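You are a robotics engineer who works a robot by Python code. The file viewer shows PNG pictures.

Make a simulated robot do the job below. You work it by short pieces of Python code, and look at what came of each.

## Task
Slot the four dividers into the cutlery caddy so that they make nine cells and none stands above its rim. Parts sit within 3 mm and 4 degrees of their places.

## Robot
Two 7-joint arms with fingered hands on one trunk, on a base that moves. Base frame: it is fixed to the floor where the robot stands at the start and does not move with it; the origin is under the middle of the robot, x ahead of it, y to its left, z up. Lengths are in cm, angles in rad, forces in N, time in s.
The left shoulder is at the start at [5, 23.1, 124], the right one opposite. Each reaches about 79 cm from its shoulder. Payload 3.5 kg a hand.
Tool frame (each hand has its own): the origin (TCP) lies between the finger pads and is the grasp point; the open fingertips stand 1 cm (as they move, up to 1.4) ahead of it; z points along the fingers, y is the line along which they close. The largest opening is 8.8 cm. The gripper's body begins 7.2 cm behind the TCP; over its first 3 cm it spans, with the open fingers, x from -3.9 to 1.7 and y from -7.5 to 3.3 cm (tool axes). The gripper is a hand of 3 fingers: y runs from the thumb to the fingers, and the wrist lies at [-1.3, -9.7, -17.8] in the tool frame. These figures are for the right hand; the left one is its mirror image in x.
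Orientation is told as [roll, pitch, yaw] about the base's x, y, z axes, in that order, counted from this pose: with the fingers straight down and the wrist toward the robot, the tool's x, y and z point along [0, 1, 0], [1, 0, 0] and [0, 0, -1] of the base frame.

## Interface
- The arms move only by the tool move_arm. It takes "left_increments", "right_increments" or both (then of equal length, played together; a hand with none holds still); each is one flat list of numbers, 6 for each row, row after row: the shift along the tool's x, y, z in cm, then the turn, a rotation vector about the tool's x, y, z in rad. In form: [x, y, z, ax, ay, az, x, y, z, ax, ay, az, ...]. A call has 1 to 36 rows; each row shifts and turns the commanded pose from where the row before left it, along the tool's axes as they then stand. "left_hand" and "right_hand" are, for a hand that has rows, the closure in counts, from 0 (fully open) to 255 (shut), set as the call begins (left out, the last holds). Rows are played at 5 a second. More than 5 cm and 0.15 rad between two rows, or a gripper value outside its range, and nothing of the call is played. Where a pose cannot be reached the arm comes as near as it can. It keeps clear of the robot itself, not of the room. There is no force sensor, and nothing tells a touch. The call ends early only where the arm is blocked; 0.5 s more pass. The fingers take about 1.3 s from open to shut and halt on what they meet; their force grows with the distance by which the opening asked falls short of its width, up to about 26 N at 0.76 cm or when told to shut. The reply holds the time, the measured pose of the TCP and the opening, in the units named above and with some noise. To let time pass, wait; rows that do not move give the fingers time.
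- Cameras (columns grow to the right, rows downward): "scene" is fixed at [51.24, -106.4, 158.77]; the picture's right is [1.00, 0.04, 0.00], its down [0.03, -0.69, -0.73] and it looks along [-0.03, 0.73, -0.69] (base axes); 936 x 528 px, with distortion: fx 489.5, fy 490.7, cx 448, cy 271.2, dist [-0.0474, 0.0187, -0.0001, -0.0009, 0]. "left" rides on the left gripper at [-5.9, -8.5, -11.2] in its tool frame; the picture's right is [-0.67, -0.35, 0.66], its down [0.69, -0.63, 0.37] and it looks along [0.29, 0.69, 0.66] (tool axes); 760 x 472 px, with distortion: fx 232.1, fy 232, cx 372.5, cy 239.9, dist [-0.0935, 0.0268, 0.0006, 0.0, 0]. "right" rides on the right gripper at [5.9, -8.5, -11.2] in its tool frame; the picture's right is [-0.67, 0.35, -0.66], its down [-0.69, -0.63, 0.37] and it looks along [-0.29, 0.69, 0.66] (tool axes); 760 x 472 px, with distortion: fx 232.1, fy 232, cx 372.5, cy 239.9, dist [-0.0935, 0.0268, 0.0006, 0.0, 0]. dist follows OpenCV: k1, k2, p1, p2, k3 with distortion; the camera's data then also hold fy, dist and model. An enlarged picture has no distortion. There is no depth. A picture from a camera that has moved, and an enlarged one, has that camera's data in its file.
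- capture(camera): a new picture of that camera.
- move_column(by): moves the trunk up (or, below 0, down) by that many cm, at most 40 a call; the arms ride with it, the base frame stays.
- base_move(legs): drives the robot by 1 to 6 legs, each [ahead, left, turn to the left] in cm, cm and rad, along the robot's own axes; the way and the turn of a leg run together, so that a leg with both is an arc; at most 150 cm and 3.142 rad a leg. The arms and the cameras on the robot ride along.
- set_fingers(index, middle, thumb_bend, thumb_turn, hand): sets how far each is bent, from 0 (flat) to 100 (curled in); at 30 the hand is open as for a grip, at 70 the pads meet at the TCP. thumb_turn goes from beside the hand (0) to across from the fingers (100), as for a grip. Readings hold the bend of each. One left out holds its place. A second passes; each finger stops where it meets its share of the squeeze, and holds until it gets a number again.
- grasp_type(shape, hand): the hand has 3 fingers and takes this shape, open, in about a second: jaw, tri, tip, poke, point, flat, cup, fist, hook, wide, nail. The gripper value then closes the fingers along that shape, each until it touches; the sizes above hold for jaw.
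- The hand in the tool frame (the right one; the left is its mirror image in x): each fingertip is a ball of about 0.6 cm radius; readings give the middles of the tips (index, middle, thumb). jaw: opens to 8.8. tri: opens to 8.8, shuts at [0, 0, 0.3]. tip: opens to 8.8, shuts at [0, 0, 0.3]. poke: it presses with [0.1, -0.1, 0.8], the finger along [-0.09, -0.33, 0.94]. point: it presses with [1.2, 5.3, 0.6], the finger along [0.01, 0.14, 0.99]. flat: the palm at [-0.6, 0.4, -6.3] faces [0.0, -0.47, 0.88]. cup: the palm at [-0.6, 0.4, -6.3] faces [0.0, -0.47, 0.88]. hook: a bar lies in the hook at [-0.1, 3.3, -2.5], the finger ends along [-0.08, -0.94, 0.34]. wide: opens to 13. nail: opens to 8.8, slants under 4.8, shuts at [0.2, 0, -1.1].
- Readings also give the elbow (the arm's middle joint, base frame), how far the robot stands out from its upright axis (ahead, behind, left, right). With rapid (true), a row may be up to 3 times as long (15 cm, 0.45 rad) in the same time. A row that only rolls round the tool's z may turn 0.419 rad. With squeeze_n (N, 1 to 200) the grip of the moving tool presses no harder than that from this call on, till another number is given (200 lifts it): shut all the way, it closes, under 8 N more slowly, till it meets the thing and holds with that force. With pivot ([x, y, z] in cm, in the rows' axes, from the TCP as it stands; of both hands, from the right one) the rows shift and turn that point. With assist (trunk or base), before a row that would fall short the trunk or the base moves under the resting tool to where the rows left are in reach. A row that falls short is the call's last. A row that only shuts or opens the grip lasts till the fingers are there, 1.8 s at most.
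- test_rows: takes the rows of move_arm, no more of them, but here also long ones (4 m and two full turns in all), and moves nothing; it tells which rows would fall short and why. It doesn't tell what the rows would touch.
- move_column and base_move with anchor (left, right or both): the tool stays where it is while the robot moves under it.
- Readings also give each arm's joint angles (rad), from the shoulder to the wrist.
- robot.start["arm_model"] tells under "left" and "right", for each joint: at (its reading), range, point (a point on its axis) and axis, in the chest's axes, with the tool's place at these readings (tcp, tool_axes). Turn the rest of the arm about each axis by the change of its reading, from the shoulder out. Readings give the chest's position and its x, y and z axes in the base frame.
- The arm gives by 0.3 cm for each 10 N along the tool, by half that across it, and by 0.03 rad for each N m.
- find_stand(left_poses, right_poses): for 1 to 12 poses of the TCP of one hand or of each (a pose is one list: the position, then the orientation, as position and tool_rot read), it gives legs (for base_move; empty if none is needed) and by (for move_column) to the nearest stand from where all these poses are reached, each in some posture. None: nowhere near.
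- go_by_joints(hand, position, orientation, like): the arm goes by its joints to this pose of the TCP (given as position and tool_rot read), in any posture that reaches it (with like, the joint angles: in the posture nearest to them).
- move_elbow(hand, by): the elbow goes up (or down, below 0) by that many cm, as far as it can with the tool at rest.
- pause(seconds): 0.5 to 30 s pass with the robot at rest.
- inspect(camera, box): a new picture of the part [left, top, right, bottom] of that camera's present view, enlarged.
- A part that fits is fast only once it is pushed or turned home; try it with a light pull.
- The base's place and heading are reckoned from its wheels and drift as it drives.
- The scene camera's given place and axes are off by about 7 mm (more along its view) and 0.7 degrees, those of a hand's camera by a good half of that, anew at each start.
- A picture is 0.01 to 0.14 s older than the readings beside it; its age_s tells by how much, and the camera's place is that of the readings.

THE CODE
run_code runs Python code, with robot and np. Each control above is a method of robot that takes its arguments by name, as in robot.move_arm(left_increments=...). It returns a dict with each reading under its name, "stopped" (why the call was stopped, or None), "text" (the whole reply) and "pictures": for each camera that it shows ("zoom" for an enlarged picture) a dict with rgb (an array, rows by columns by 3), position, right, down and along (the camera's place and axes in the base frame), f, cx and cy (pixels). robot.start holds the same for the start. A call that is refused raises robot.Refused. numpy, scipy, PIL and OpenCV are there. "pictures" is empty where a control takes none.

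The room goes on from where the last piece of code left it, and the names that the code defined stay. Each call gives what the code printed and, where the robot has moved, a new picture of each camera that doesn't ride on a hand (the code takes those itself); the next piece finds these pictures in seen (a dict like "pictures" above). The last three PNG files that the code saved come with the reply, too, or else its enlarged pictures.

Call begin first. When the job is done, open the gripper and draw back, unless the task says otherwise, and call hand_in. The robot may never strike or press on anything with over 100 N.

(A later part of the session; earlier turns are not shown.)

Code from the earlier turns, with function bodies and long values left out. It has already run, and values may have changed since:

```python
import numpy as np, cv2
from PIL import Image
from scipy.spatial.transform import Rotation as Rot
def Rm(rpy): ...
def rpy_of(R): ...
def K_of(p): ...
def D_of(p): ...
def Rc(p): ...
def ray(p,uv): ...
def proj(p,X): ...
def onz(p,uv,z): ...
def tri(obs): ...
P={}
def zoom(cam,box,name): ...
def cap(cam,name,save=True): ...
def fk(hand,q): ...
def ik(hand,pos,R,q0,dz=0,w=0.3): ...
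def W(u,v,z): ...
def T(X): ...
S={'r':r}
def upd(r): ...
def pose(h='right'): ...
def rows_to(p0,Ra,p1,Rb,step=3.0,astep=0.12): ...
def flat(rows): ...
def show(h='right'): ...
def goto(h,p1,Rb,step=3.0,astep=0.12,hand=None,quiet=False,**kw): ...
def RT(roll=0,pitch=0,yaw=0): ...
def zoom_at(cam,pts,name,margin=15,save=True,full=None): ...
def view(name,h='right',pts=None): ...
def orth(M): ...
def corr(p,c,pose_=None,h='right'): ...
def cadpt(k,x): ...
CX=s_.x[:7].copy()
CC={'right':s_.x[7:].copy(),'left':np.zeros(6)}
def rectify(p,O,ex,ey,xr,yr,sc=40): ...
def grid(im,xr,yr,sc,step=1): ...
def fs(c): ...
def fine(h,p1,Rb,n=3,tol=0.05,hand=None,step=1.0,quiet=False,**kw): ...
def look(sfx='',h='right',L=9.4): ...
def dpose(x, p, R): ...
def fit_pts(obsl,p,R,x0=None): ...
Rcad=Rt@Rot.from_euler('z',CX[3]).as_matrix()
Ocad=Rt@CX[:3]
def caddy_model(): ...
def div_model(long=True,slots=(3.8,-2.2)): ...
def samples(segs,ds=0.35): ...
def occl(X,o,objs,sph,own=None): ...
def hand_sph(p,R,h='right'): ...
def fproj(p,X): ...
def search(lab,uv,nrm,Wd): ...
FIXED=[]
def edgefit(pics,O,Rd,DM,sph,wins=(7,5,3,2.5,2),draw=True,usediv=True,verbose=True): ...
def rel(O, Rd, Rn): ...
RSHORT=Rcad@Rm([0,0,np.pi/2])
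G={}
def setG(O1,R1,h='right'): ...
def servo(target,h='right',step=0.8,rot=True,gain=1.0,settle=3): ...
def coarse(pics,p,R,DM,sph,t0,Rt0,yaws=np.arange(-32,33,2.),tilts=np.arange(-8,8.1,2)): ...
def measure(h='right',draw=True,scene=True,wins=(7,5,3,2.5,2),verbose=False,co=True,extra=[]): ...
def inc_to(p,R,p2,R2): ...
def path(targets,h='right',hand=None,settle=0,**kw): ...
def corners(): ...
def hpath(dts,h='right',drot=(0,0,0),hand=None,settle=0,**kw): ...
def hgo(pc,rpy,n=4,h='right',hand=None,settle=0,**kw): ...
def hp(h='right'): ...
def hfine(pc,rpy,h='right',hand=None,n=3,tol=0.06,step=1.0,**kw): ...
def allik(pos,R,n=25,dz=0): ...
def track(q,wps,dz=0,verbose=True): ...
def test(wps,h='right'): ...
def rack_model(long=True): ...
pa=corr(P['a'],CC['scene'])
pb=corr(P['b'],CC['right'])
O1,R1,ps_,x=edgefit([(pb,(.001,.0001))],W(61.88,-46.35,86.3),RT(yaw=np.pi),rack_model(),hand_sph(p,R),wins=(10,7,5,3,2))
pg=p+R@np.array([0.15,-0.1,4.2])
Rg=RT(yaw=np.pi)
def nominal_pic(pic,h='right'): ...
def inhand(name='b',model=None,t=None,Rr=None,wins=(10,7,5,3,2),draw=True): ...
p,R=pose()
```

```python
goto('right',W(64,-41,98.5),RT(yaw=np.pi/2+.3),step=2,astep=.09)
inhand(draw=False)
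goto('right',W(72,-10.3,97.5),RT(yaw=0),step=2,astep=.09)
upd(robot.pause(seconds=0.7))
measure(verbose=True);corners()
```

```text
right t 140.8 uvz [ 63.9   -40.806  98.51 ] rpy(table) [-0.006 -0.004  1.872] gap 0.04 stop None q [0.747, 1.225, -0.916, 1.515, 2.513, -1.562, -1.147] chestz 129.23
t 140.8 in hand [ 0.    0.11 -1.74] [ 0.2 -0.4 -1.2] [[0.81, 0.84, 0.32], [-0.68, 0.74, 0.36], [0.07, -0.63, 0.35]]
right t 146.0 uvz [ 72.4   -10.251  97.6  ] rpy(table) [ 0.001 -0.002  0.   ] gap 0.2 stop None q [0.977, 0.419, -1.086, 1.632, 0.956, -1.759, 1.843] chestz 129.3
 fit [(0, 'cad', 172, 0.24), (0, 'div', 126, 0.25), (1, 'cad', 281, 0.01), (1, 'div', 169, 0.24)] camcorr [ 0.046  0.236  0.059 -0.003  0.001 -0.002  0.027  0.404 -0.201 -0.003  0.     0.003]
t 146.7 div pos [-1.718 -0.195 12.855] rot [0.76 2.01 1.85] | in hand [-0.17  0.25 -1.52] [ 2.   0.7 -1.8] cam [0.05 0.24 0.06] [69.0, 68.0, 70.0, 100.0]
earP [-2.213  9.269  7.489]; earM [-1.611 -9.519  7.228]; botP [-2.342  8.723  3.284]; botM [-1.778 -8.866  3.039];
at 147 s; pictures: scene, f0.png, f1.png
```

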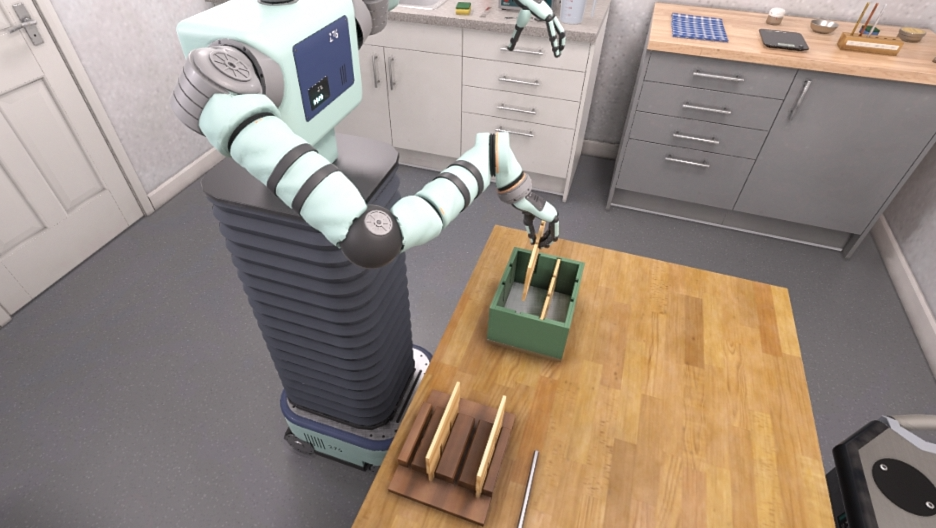

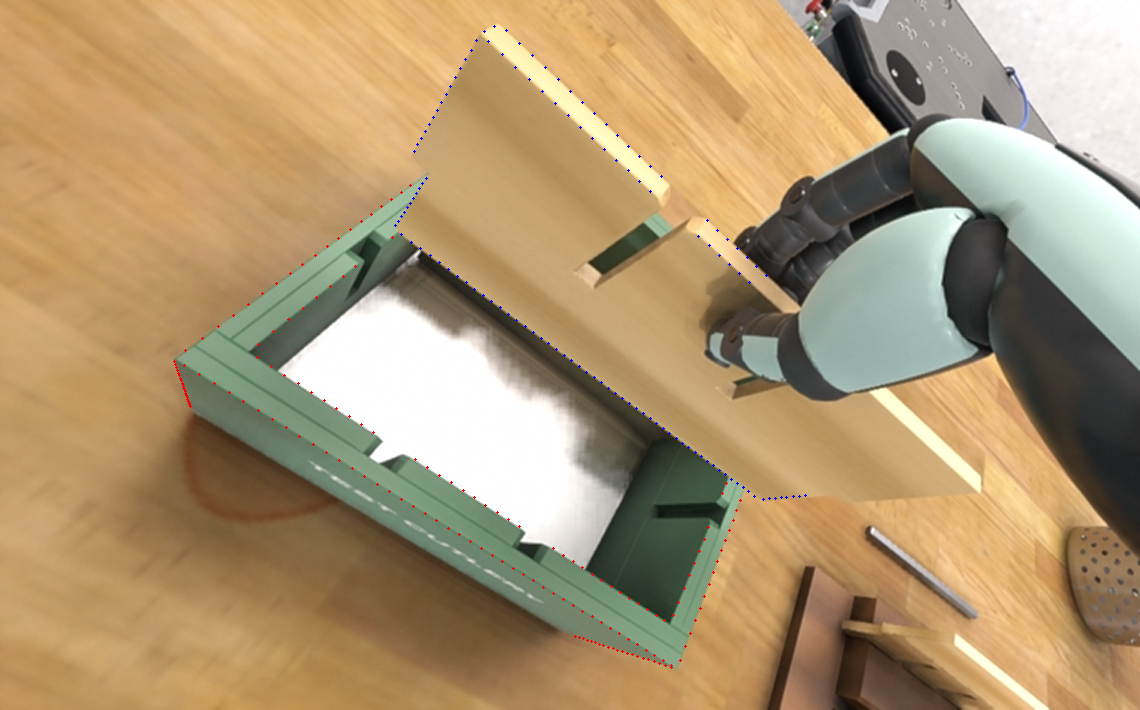

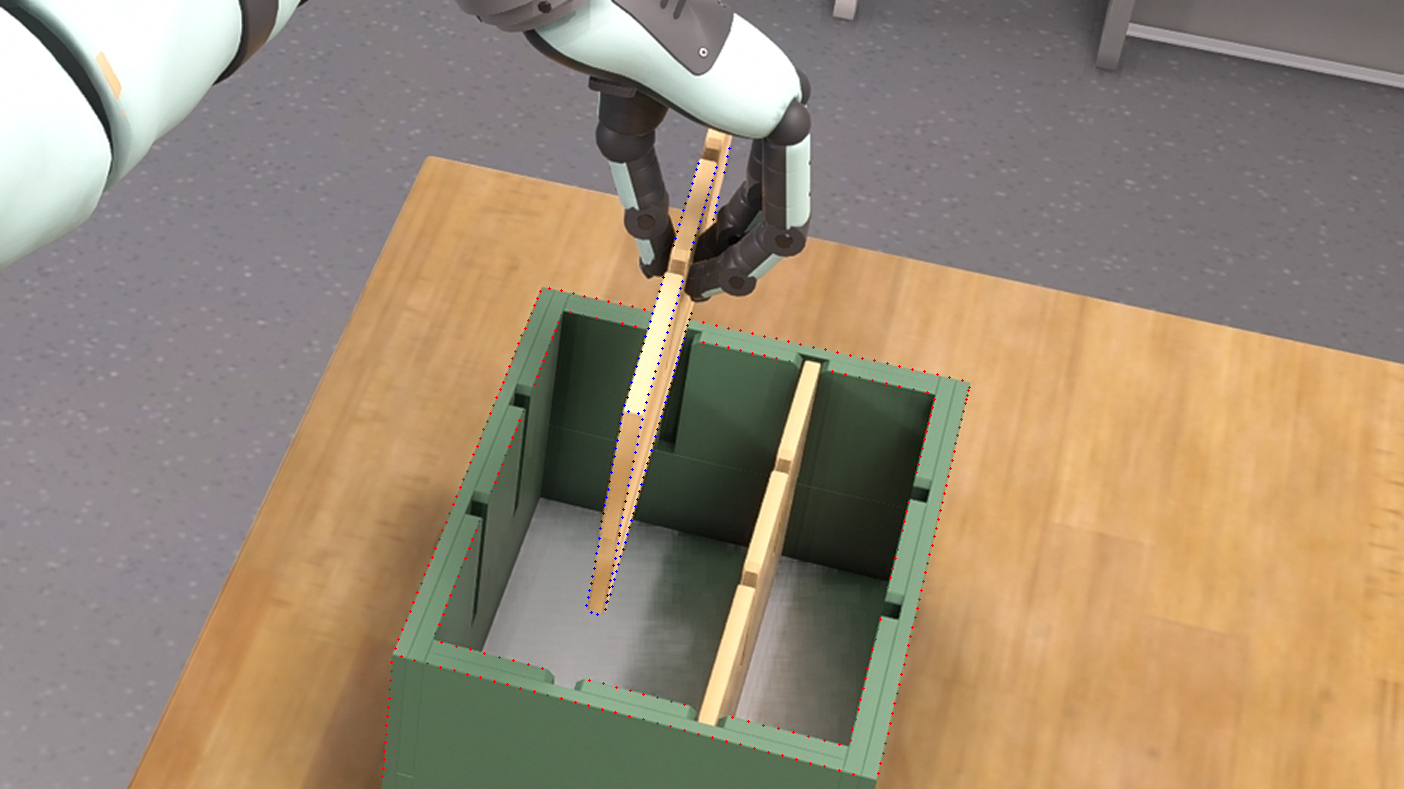

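```python
def errs(tg):
    """lateral / lengthwise errors of the ear and bottom corners"""
    L=G['L'];Ot=Ocad+Rcad@np.array([tg[0],tg[1],0]);out=[]
    for l in[(L,0,5.6),(-L,0,5.6),(L-.6,0,9.7),(-L+.6,0,9.7)]:
        d=G['Rn'].T@(G['O']+G['R']@np.array(l)-Ot)-np.array(l);out.append(d[:2])
    return np.array(out)
def align(tg,tol=0.12,n=4,step=.6):
    for i in range(n):
        servo(tg,step=step,settle=3);a,b=measure(draw=False,co=False);e=errs(tg)
        if np.abs(e).max()<tol and abs(a[2]-tg[2])<.3: print(' ok',np.abs(e).max(0).round(2));return True
    print(' not aligned',e.round(2).tolist());return False
servo((-2.4,0,11),step=.7);measure(draw=False)
ok=align((-2.4,0,10.2))
if ok:
    servo((-2.4,0,9.0),step=.4,rot=False);a,b=measure(co=False);corners()
```

```text
t 148.0 div pos [-2.544 -0.056 11.15 ] rot [-0.02  0.13 -0.05] | in hand [-0.21  0.31 -1.56] [ 2.2  0.7 -1.8] cam [0.06 0.18 0.12] [69.0, 68.0, 70.0, 100.0]
t 149.3 div pos [-2.298  0.053  9.989] rot [ 0.01  0.21 -0.02] | in hand [-0.27  0.26 -1.61] [ 2.3  0.7 -1.9] cam [0.01 0.13 0.06] [69.0, 68.0, 70.0, 100.0]
 ok [0.05 0.09]
t 150.6 div pos [-2.541  0.041  9.065] rot [ 0.04 -0.05 -0.03] | in hand [-0.09  0.26 -1.61] [ 2.1  0.8 -1.8] cam [-0.02  0.09  0.17] [69.0, 69.0, 70.0, 100.0]
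earP [-2.531  9.444  3.571]; earM [-2.541 -9.356  3.559]; botP [-2.527  8.847 -0.629]; botM [-2.537 -8.753 -0.64 ];
at 151 s; pictures: scene, f0.png, f1.png
```

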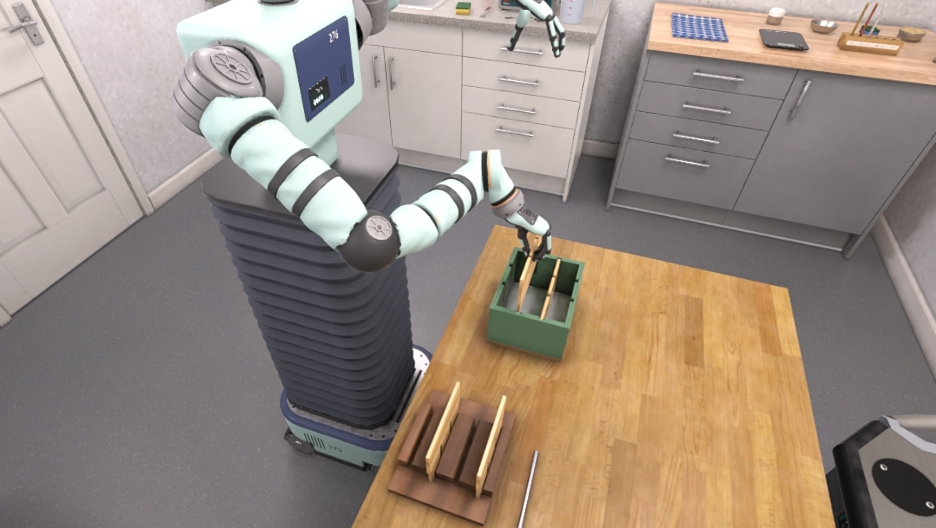

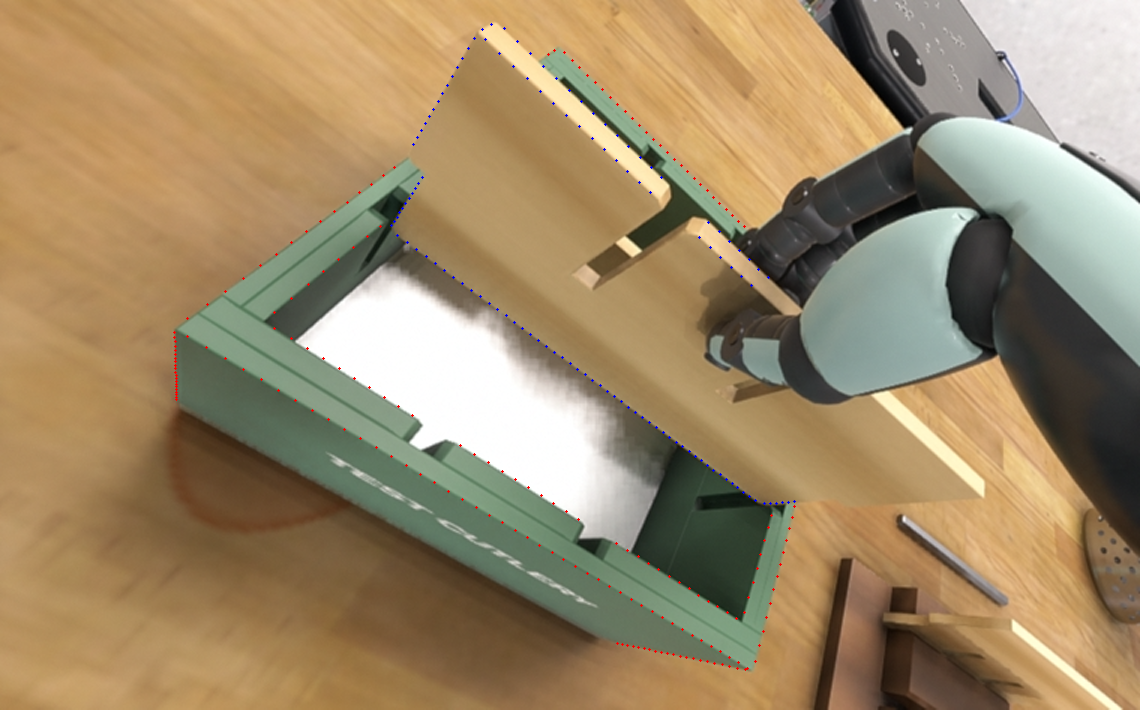

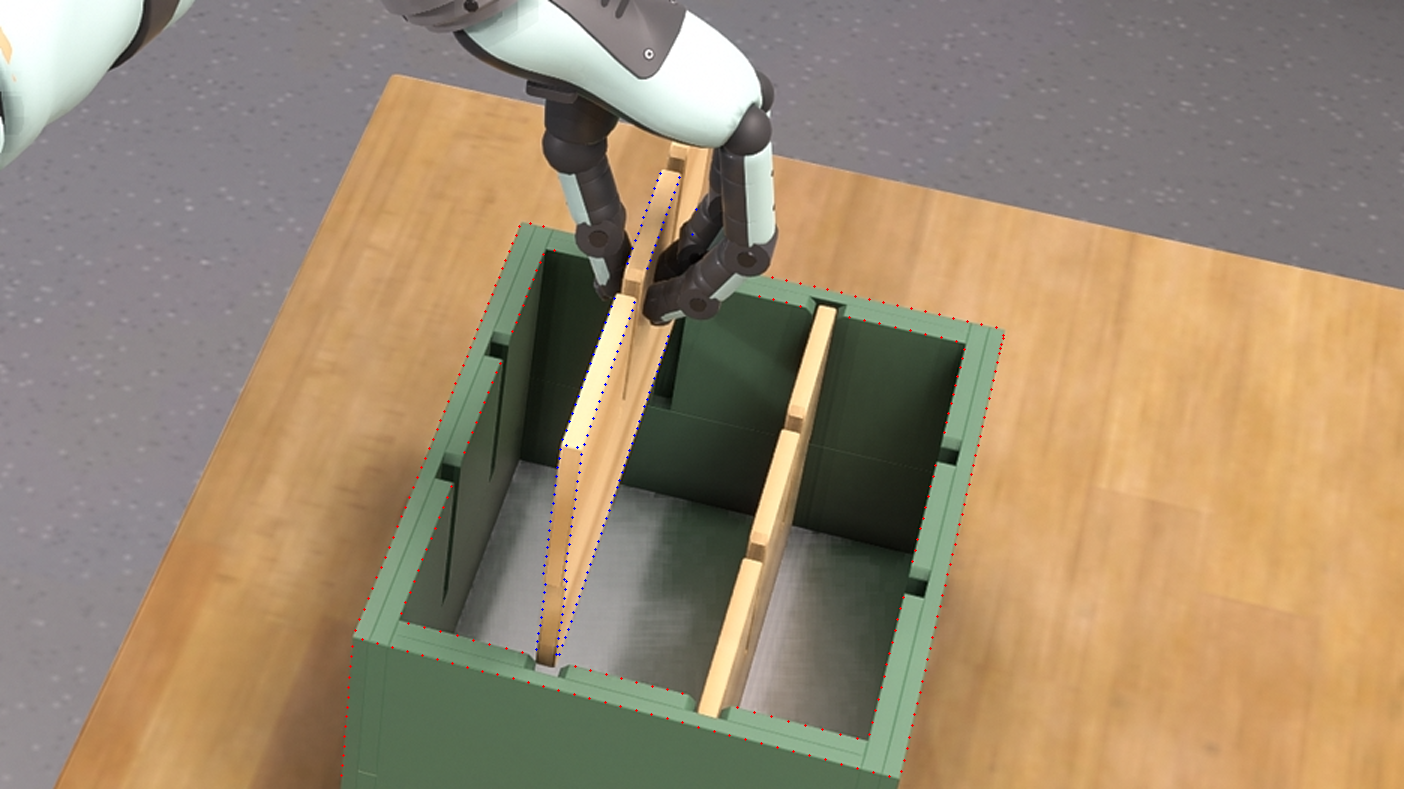

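```python
def servo(target,h='right',step=0.8,rot=True,settle=3):
    p,R=pose(h);cur=(G['O']-Ocad)@Rcad;e=np.array(target,float)-cur
    e[:2]=np.sign(e[:2])*np.maximum(abs(e[:2])*.5,abs(e[:2])-.1);Ot=Ocad+Rcad@(cur+e)
    dR=G['Rn']@G['R'].T if rot else np.eye(3)
    R2=dR@R;p2=Ot+dR@(p-G['O'])
    rows=rows_to(p,R,p2,R2,step,0.04)+[[0]*6]*settle
    r=upd(robot.move_arm(**{h+'_increments':flat(rows)}))
    if r['stopped']:print(r['text'])
servo((-2.4,0,7.0),step=.5);measure(draw=False,co=False)
ok=align((-2.4,0,6.1))
if ok:
    servo((-2.4,0,4.8),step=.3,rot=False);a,b=measure(co=False);corners()
```

```text
t 152.3 div pos [-2.329 -0.193  7.009] rot [ 0.02  0.02 -0.08] | in hand [-0.19  0.24 -1.58] [ 2.1  0.7 -1.8] cam [0.09 0.01 0.06] [69.0, 69.0, 70.0, 100.0]
t 153.4 div pos [-2.4    0.024  6.105] rot [ 0.15 -0.08 -0.01] | in hand [-0.18  0.26 -1.6 ] [ 2.   0.9 -1.9] cam [0.04 0.12 0.09] [69.0, 69.0, 70.0, 100.0]
 ok [0.05 0.02]
t 155.1 div pos [-2.592  0.046  4.941] rot [ 0.2  -1.33 -0.08] | in hand [-0.11  0.22 -1.6 ] [ 0.8  0.9 -1.8] cam [0.1  0.1  0.17] [69.0, 69.0, 70.0, 100.0]
earP [-2.452  9.466 -0.524]; earM [-2.477 -9.334 -0.591]; botP [-2.355  8.881 -4.725]; botM [-2.379 -8.719 -4.788];
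at 155 s; pictures: scene, f0.png, f1.png
```

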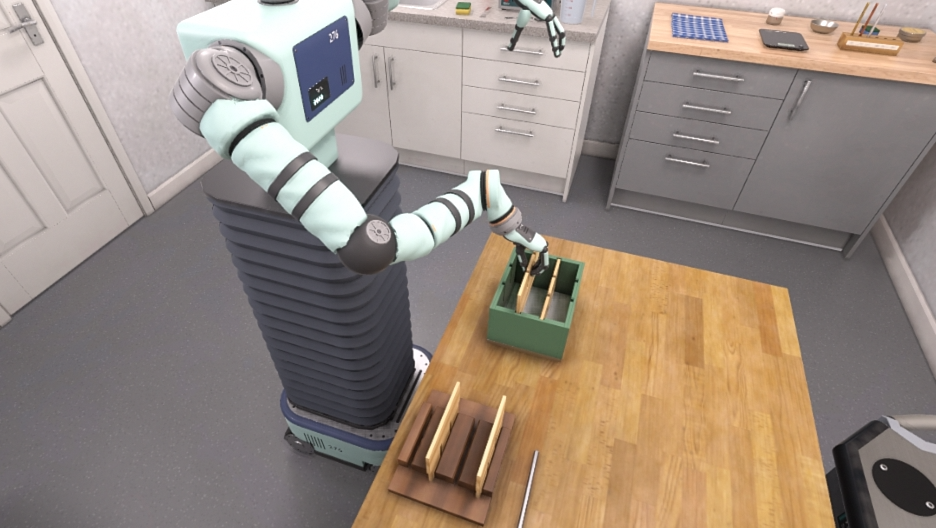

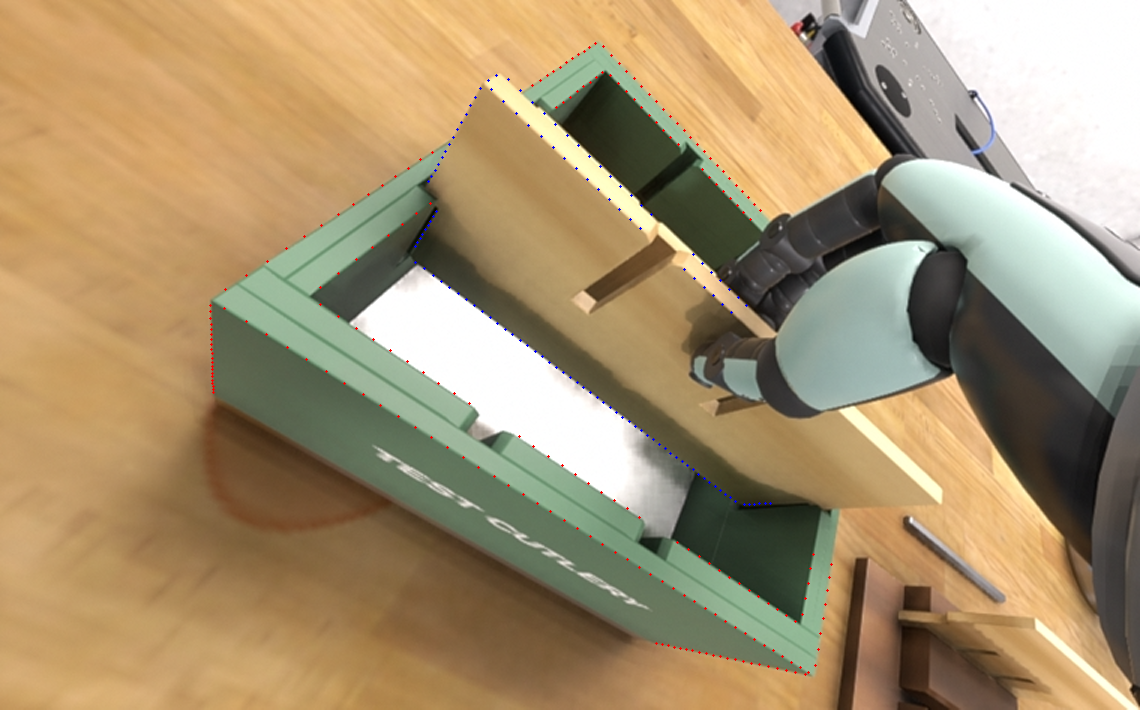

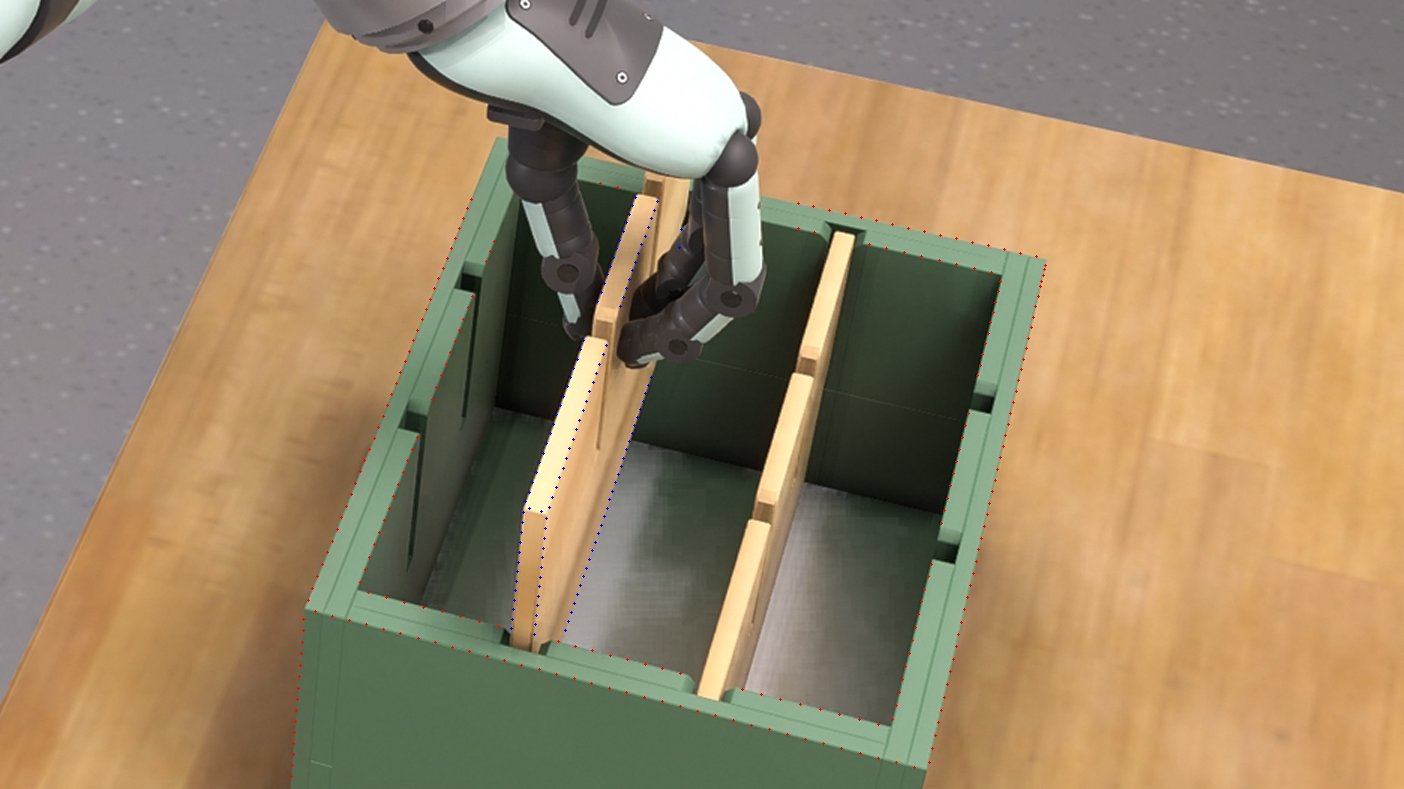

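```python
servo((-2.4,0,2.6),step=.4,rot=False);measure(draw=False,co=False)
servo((-2.4,0,0.7),step=.4,rot=False);measure(draw=False,co=False)
servo((-2.4,-.02,0.1),step=.25,rot=False);measure(draw=False,co=False)
servo((-2.4,-.02,-0.35),step=.2,rot=False);measure(co=False,verbose=True);corners()
```

```text
t 157.0 div pos [-2.451 -0.032  2.498] rot [ 0.14 -0.74  0.29] | in hand [-0.11  0.24 -1.48] [ 1.4  0.9 -2.2] cam [-0.07  0.24  0.1 ] [70.0, 69.0, 70.0, 100.0]
t 158.7 div pos [-2.414  0.065  0.686] rot [-0.16 -0.6   0.2 ] | in hand [-0.07  0.33 -1.71] [ 1.5  0.6 -2.1] cam [0.01 0.17 0.24] [70.0, 69.0, 70.0, 100.0]
t 160.0 div pos [-2.347 -0.024  0.049] rot [-0.15 -0.23 -0.01] | in hand [-0.12  0.21 -1.49] [ 1.8  0.6 -1.9] cam [-0.04  0.18  0.07] [70.0, 69.0, 70.0, 100.0]
 fit [(0, 'cad', 212, 0.19), (0, 'div', 50, 0.01), (1, 'cad', 254, 0.01), (1, 'div', 74, 0.0)] camcorr [ 0.003  0.005  0.118 -0.003  0.    -0.003 -0.046  0.411 -0.178 -0.003 -0.     0.004]
t 161.1 div pos [-2.337 -0.04  -0.131] rot [ 0.08 -0.12  0.01] | in hand [-0.13  0.39 -1.71] [ 1.9  0.8 -1.8] cam [0.   0.01 0.12] [69.0, 69.0, 70.0, 100.0]
earP [-2.327  9.368 -5.617]; earM [-2.324 -9.432 -5.644]; botP [-2.318  8.775 -9.818]; botM [-2.316 -8.825 -9.844];
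at 161 s; pictures: scene, f0.png, f1.png
```

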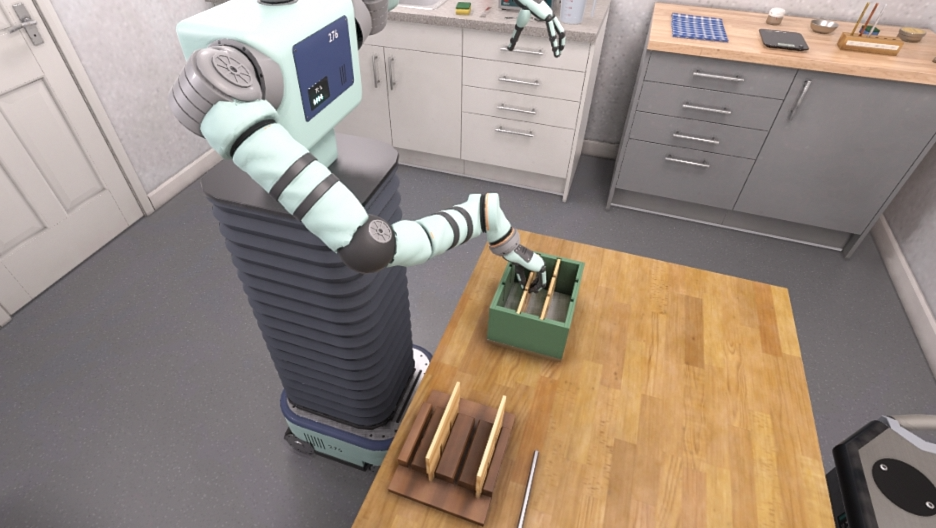

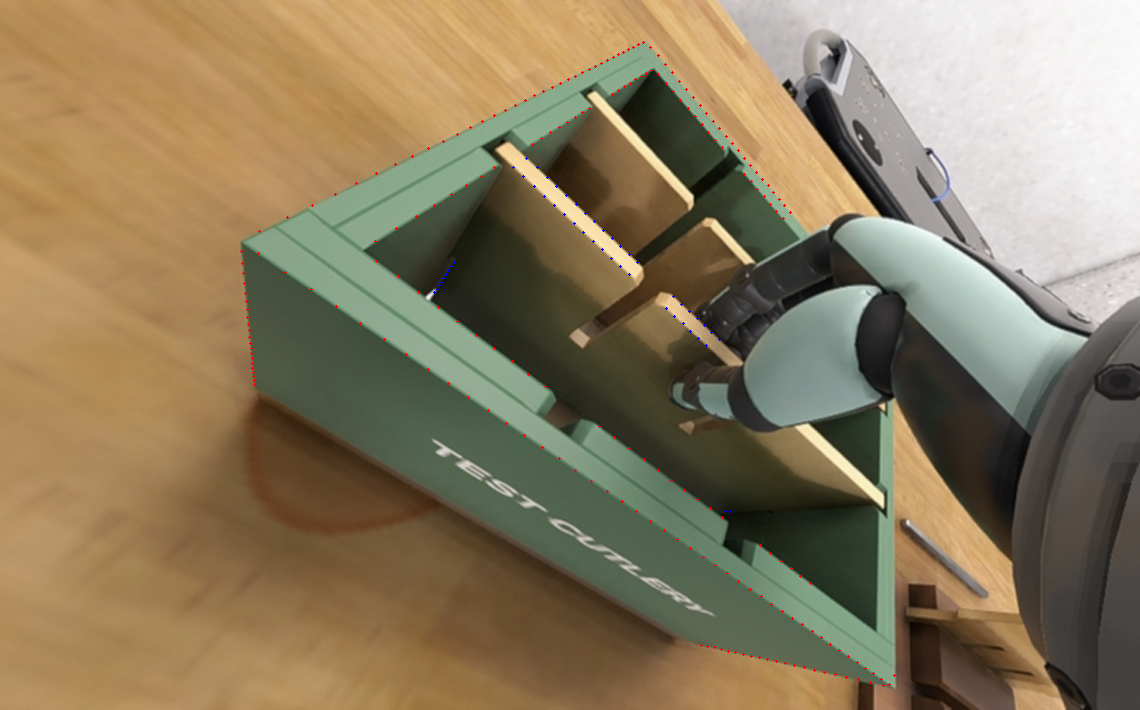

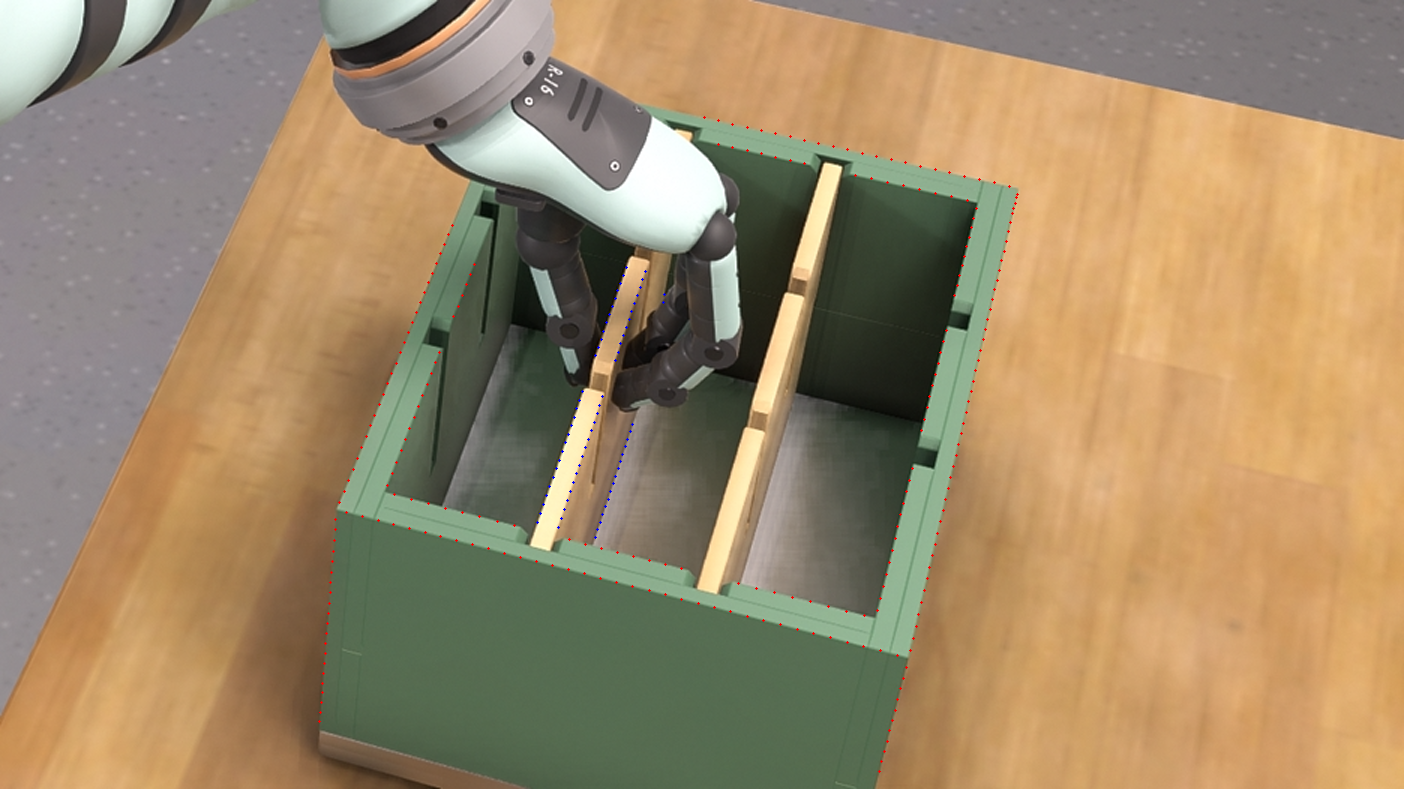

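```python
r=upd(robot.move_arm(right_increments=[0]*6*3,right_hand=218));print(r['right_finger_gap'])
measure(draw=False,co=False);Os,Rs=G['O'].copy(),G['R'].copy()
hpath([(0,0,z) for z in(.7,1.5,2.5,4,6,9,12,16,20,24)],settle=1)
r=upd(robot.move_column(by=-8));show()
goto('right',W(78,-16,101),RT());upd(robot.pause(seconds=1))
setG(Os,Rs);measure(co=False,verbose=True,draw=False);FIXED.append((G['O'].copy(),G['R'].copy(),div_model(True)))
im=rectify(G['ps'][0],Ocad-[0,0,.15],-Rcad[:,1],Rcad[:,0],(-11,11),(-9,9),45)
Image.fromarray(grid(im,(-11,11),(-9,9),45)).save('o1.png')
```

```text
1.21
t 162.7 div pos [-2.336 -0.03  -0.128] rot [ 0.04 -0.1  -0.  ] | in hand [-0.06  0.28 -1.77] [ 1.9  0.8 -1.8] cam [0.01 0.11 0.03] [64.0, 64.0, 65.0, 100.0]
right t 166.9 uvz [ 71.796 -10.122 100.63 ] rpy(table) [-0.012 -0.035 -0.032] gap 1.21 stop None q [1.101, 0.415, -0.88, 1.854, 1.283, -2.285, 2.08] chestz 121.19
right t 168.2 uvz [ 77.973 -16.399 100.99 ] rpy(table) [ 0.001 -0.001  0.001] gap 1.21 stop None q [1.086, 0.552, -0.771, 1.712, 1.222, -1.984, 1.691] chestz 121.19
 fit [(0, 'cad', 257, 0.02), (0, 'div', 139, 0.23), (1, 'cad', 270, 0.01), (1, 'div', 119, 0.02)] camcorr [ 0.183 -0.037  0.184  0.004  0.004  0.001 -0.094  0.4   -0.171 -0.003 -0.001  0.004]
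t 169.2 div pos [-2.322 -0.223 -0.033] rot [ 0.03 -0.21 -0.01] | in hand [ 5.91 -5.96 14.67] [-0.2 -0.  -0. ] cam [ 0.18 -0.04  0.18] [64.0, 64.0, 65.0, 100.0]
at 169 s; pictures: scene, o1.png
```

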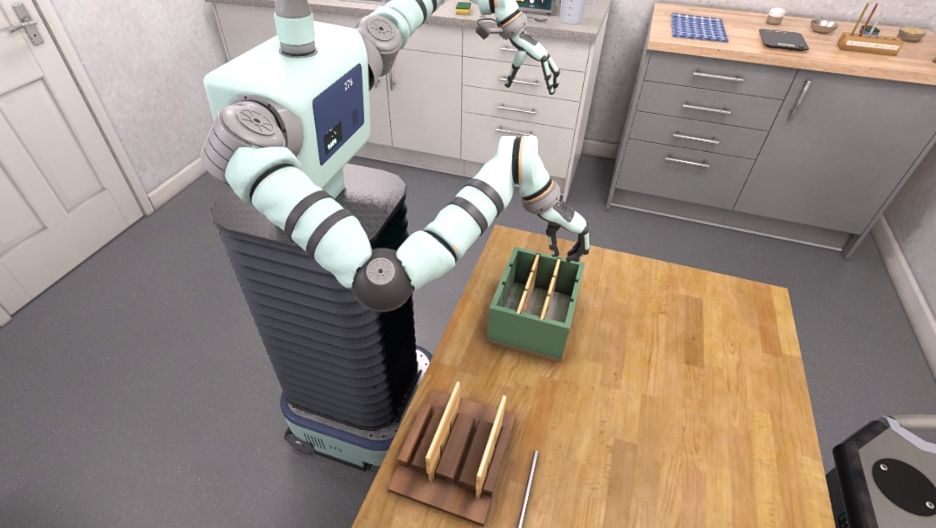

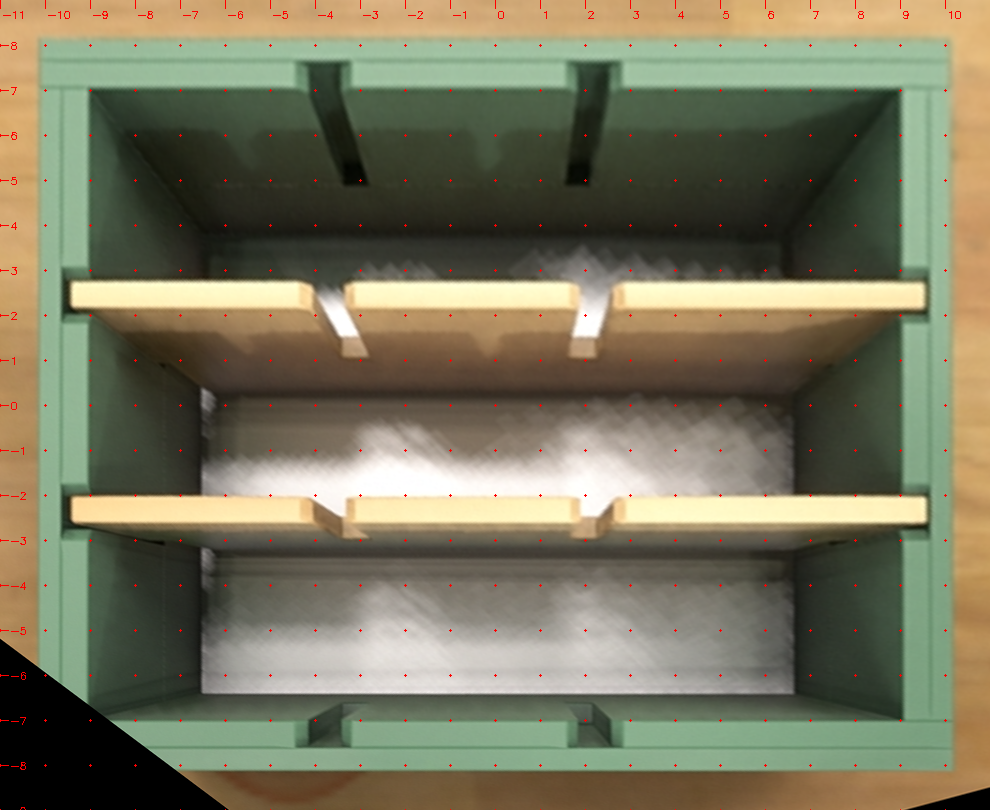

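```python
FIXED[-1]=(Os,Rs,div_model(True))
goto('right',W(66.1,-46.3,96),RT(),step=3.5,hand=195)
fine('right',W(66.1,-46.3,88.5),RT(),n=2,step=1.5)
G.update(L=7.4,DM=div_model(False),Rn=RSHORT)
upd(robot.pause(seconds=.5));p,R=pose()
inhand(model=rack_model(False),t=R.T@(W(66.0,-46.25,86.35)-p),Rr=np.eye(3))
im=rectify(nominal_pic(P['b']),G['O']+G['R']@np.array([0,-.3,0]),-G['R'][:,0],-G['R'][:,2],(-9,9),(-11,1),50)
Image.fromarray(grid(im,(-9,9),(-11,1),50)).save('o1.png')
```

```text
right t 172.2 uvz [ 65.96  -45.865  96.05 ] rpy(table) [ 0.001 -0.001  0.001] gap 1.93 stop None q [0.157, 1.374, -0.206, 2.15, 1.244, -1.267, 1.14] chestz 121.07
right t 175.1 uvz [ 66.    -46.302  88.57 ] rpy(table) [-0.003  0.007  0.001] gap 1.93 stop None q [0.117, 1.216, -0.307, 2.032, 1.04, -1.162, 1.047] chestz 121.07
t 175.6 in hand [ 0.23 -0.02  2.51] [ 0.5 -0.4  0.3] [[0.86, 1.58, 0.25], [-0.66, 1.57, 0.34], [0.01, -1.71, 0.34]]
at 176 s; pictures: scene, f0.png, o1.png
```

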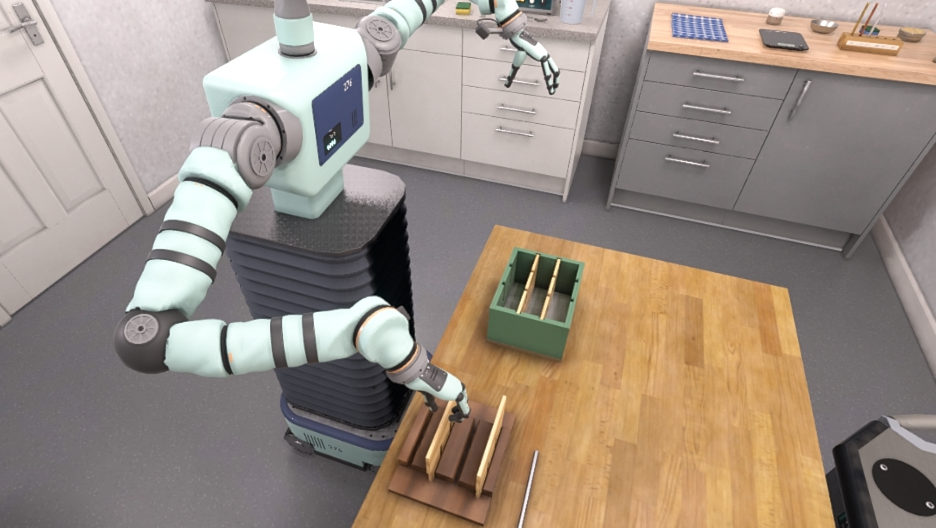

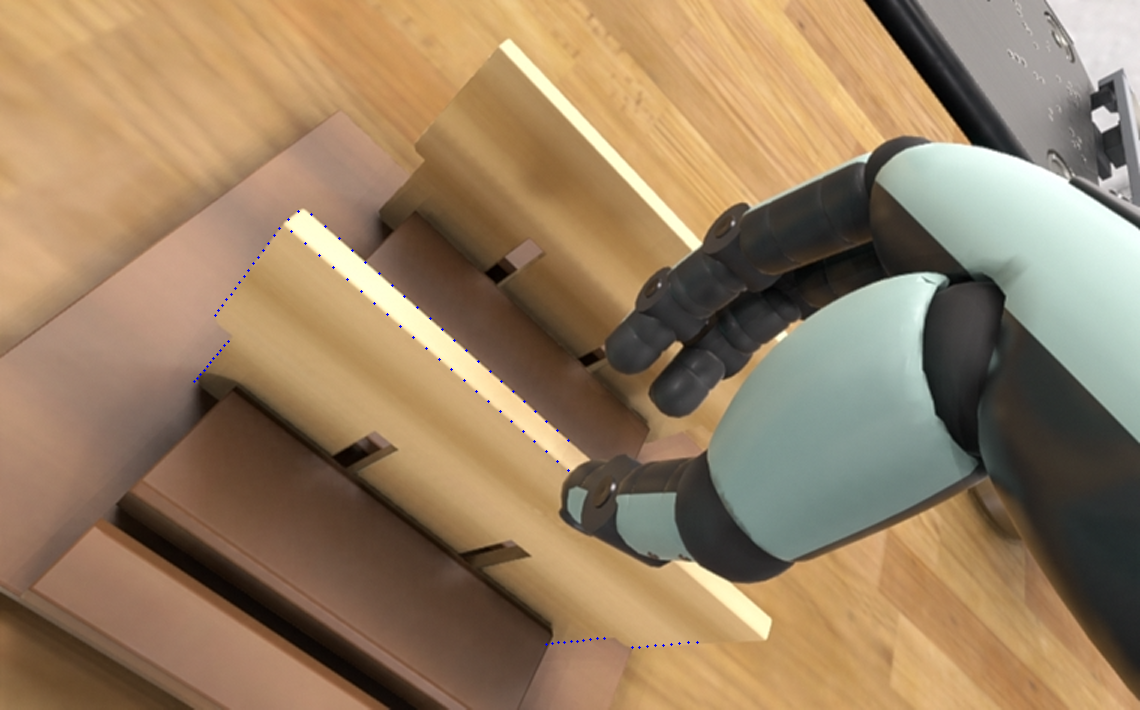

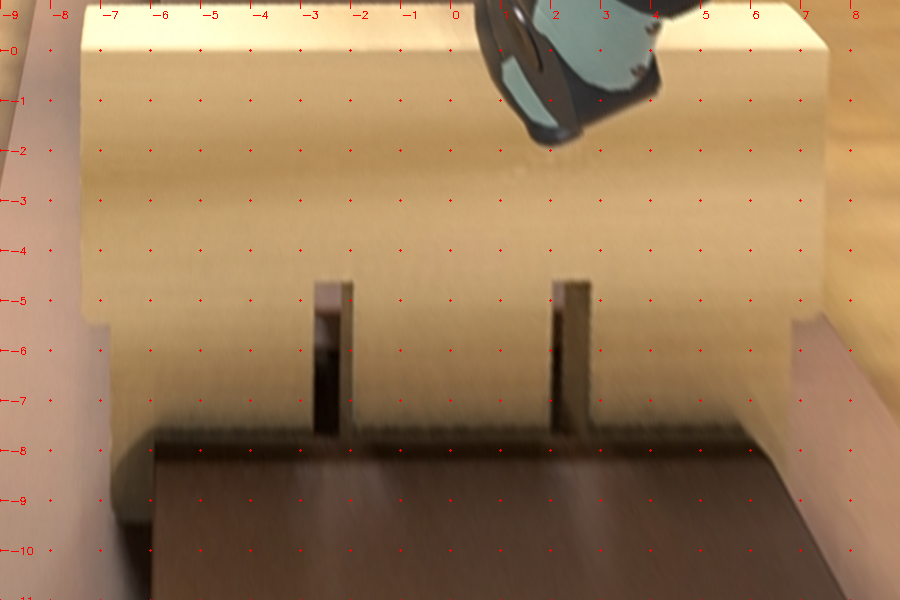

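```python
pg=p+R@np.array([0.2,-0.08,4.0]);Rg=RT()
fine('right',pg+[0,0,2.5],Rg,n=1)
fine('right',pg,Rg,n=2,step=.7)
inhand(model=rack_model(False),t=(0,0,-1.55),Rr=np.eye(3),draw=False)
if np.abs(G['t'][:2]).max()<.3:
    r=upd(robot.move_arm(right_increments=[0]*6*6,right_hand=255,squeeze_n=10))
    inhand(model=rack_model(False),draw=False)
    hpath([(0,0,z) for z in(.4,.9,1.5,2.2,3,3.8)],settle=1)
    inhand(model=rack_model(False),draw=False)
    hpath([(0,0,z) for z in(1,2.2,3.5,5,6.5,8,9,9.7)],settle=2)
    inhand();show()
```

```text
right t 176.5 uvz [ 65.908 -46.037  86.95 ] rpy(table) [-0.009 -0.003 -0.003] gap 1.93 stop None q [0.103, 1.175, -0.326, 2.019, 0.969, -1.141, 1.045] chestz 121.07
right t 178.5 uvz [ 65.858 -46.419  84.4  ] rpy(table) [ 0.002  0.003 -0.001] gap 1.93 stop None q [0.094, 1.131, -0.353, 1.958, 0.922, -1.08, 0.998] chestz 121.07
t 178.5 in hand [ 0.26  0.26 -1.45] [ 1.7 -0.8  0.4] [[0.86, 1.58, 0.25], [-0.66, 1.57, 0.34], [0.01, -1.71, 0.34]]
t 180.7 in hand [ 0.23  0.19 -1.53] [ 1.8 -0.6  0.2] [[0.82, 0.7, 0.29], [-0.78, 0.7, 0.32], [-0.03, -0.66, 0.3]]
t 182.5 in hand [ 0.18  0.23 -1.54] [ 3.   0.2 -1. ] [[0.82, 0.7, 0.29], [-0.78, 0.7, 0.32], [-0.03, -0.66, 0.3]]
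t 184.5 in hand [ 0.13 -0.01 -1.84] [ 1.8  0.6 -1.6] [[0.82, 0.7, 0.29], [-0.78, 0.7, 0.32], [-0.06, -0.68, 0.31]]
right t 184.5 uvz [ 65.652 -46.429  98.1  ] rpy(table) [0.001 0.003 0.001] gap 0.25 stop None q [0.141, 1.435, -0.162, 2.159, 1.314, -1.26, 1.129] chestz 121.28
at 185 s; pictures: scene, f0.png
```

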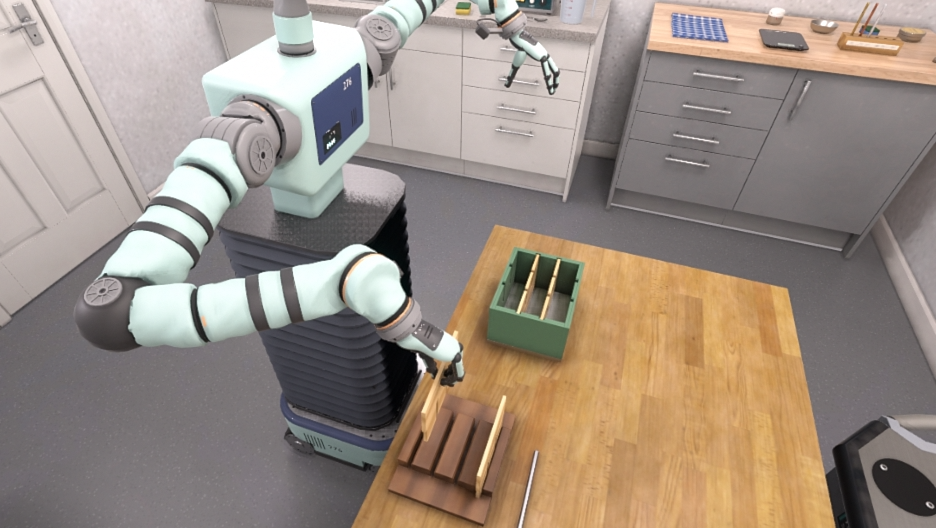

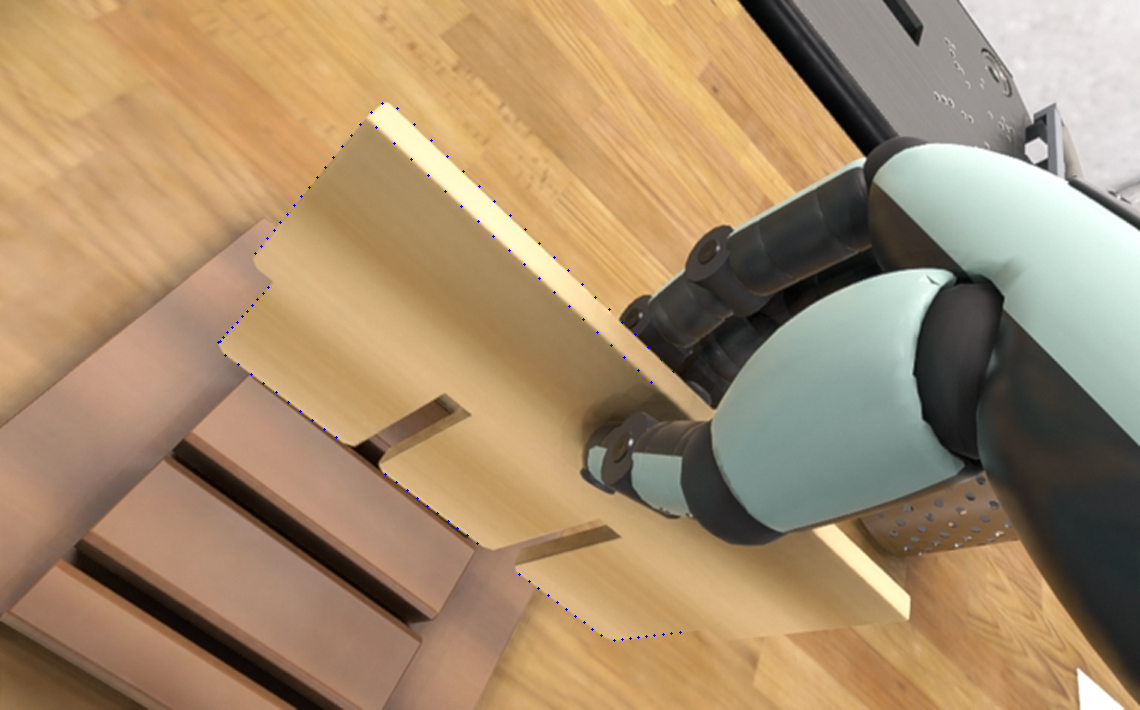

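```python
p0,Ra=pose('left');print(robot.test_rows(left_increments=flat(rows_to(p0,Ra,W(57,0,100),RT(),4.5)))['text'])
goto('right',W(74.4,-6.6,97.5),RT(yaw=np.pi/2),step=2,astep=.08)
goto('left',W(57,0,100),RT(),step=4.5)
upd(robot.pause(seconds=.6))
def div_short():
    segs,bx=div_model(False)
    for x in(2.4,-2.4): segs+=[((x-.38,-.3,5.1),(x-.38,-.3,9.2)),((x+.38,-.3,5.1),(x+.38,-.3,9.2))]
    return segs,bx
G['DM']=div_short()
measure(verbose=True);corners()
def leftpic():
    p,R=pose();L=G['L']
    pts=[p+R@np.array(k) for k in [(L,0,-2),(-L,0,-2),(L,0,9),(-L,0,9)]]+[cadpt(k,CX) for k in('oNL','oFL','oFR','oNR')]
    return zoom_at('left',pts,'l',margin=8,save=False)
z=leftpic();Image.fromarray(z['rgb']).save('l.png')
```

```text
left hand would fall short: row 3, 4, 5, 6 (row 3: joint 4, 6 at its end (1 is at the shoulder); short by 1.2 cm and 0.0 rad; another posture of the arm reaches the last pose; with assist the robot looks for a place from which the rows are in reach)
left fingertips at the last pose, as now bent (base frame): [[59.0, -18.6, 99.9], [59.5, -17.3, 99.8], [49.7, -15.3, 100.0]]
right t 189.3 uvz [74.56 -6.41 97.61] rpy(table) [-0.004 -0.002  1.575] gap 0.23 stop None q [1.154, 0.4, -0.759, 1.281, 1.869, -1.55, -0.236] chestz 121.06
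left t 191.9 uvz [ 59.707  10.137 107.74 ] rpy(table) [0.002 0.01  0.006] gap 8.74 stop None q [0.789, 0.859, -0.339, 2.517, 2.129, -2.81, 2.381] chestz 121.2
 fit [(0, 'cad', 132, 0.03), (0, 'div', 143, 0.24), (1, 'cad', 221, 0.01), (1, 'div', 175, 0.24)] camcorr [ 0.237  0.178  0.216 -0.001  0.004 -0.006  0.007  0.168 -0.135 -0.001  0.     0.003]
t 192.5 div pos [ 0.301  3.886 12.78 ] rot [-1.58 -1.24 -0.43] | in hand [-0.12  0.03 -1.5 ] [ 1.7 -0.9  0.7] cam [0.24 0.18 0.22] [69.0, 70.0, 70.0, 100.0]
earP [-6.979  3.787  7.123]; earM [7.817 3.681 7.444]; botP [-6.289  3.667  2.939]; botM [7.307 3.569 3.234];
at 192 s; pictures: scene, f0.png, f1.png, l.png
```

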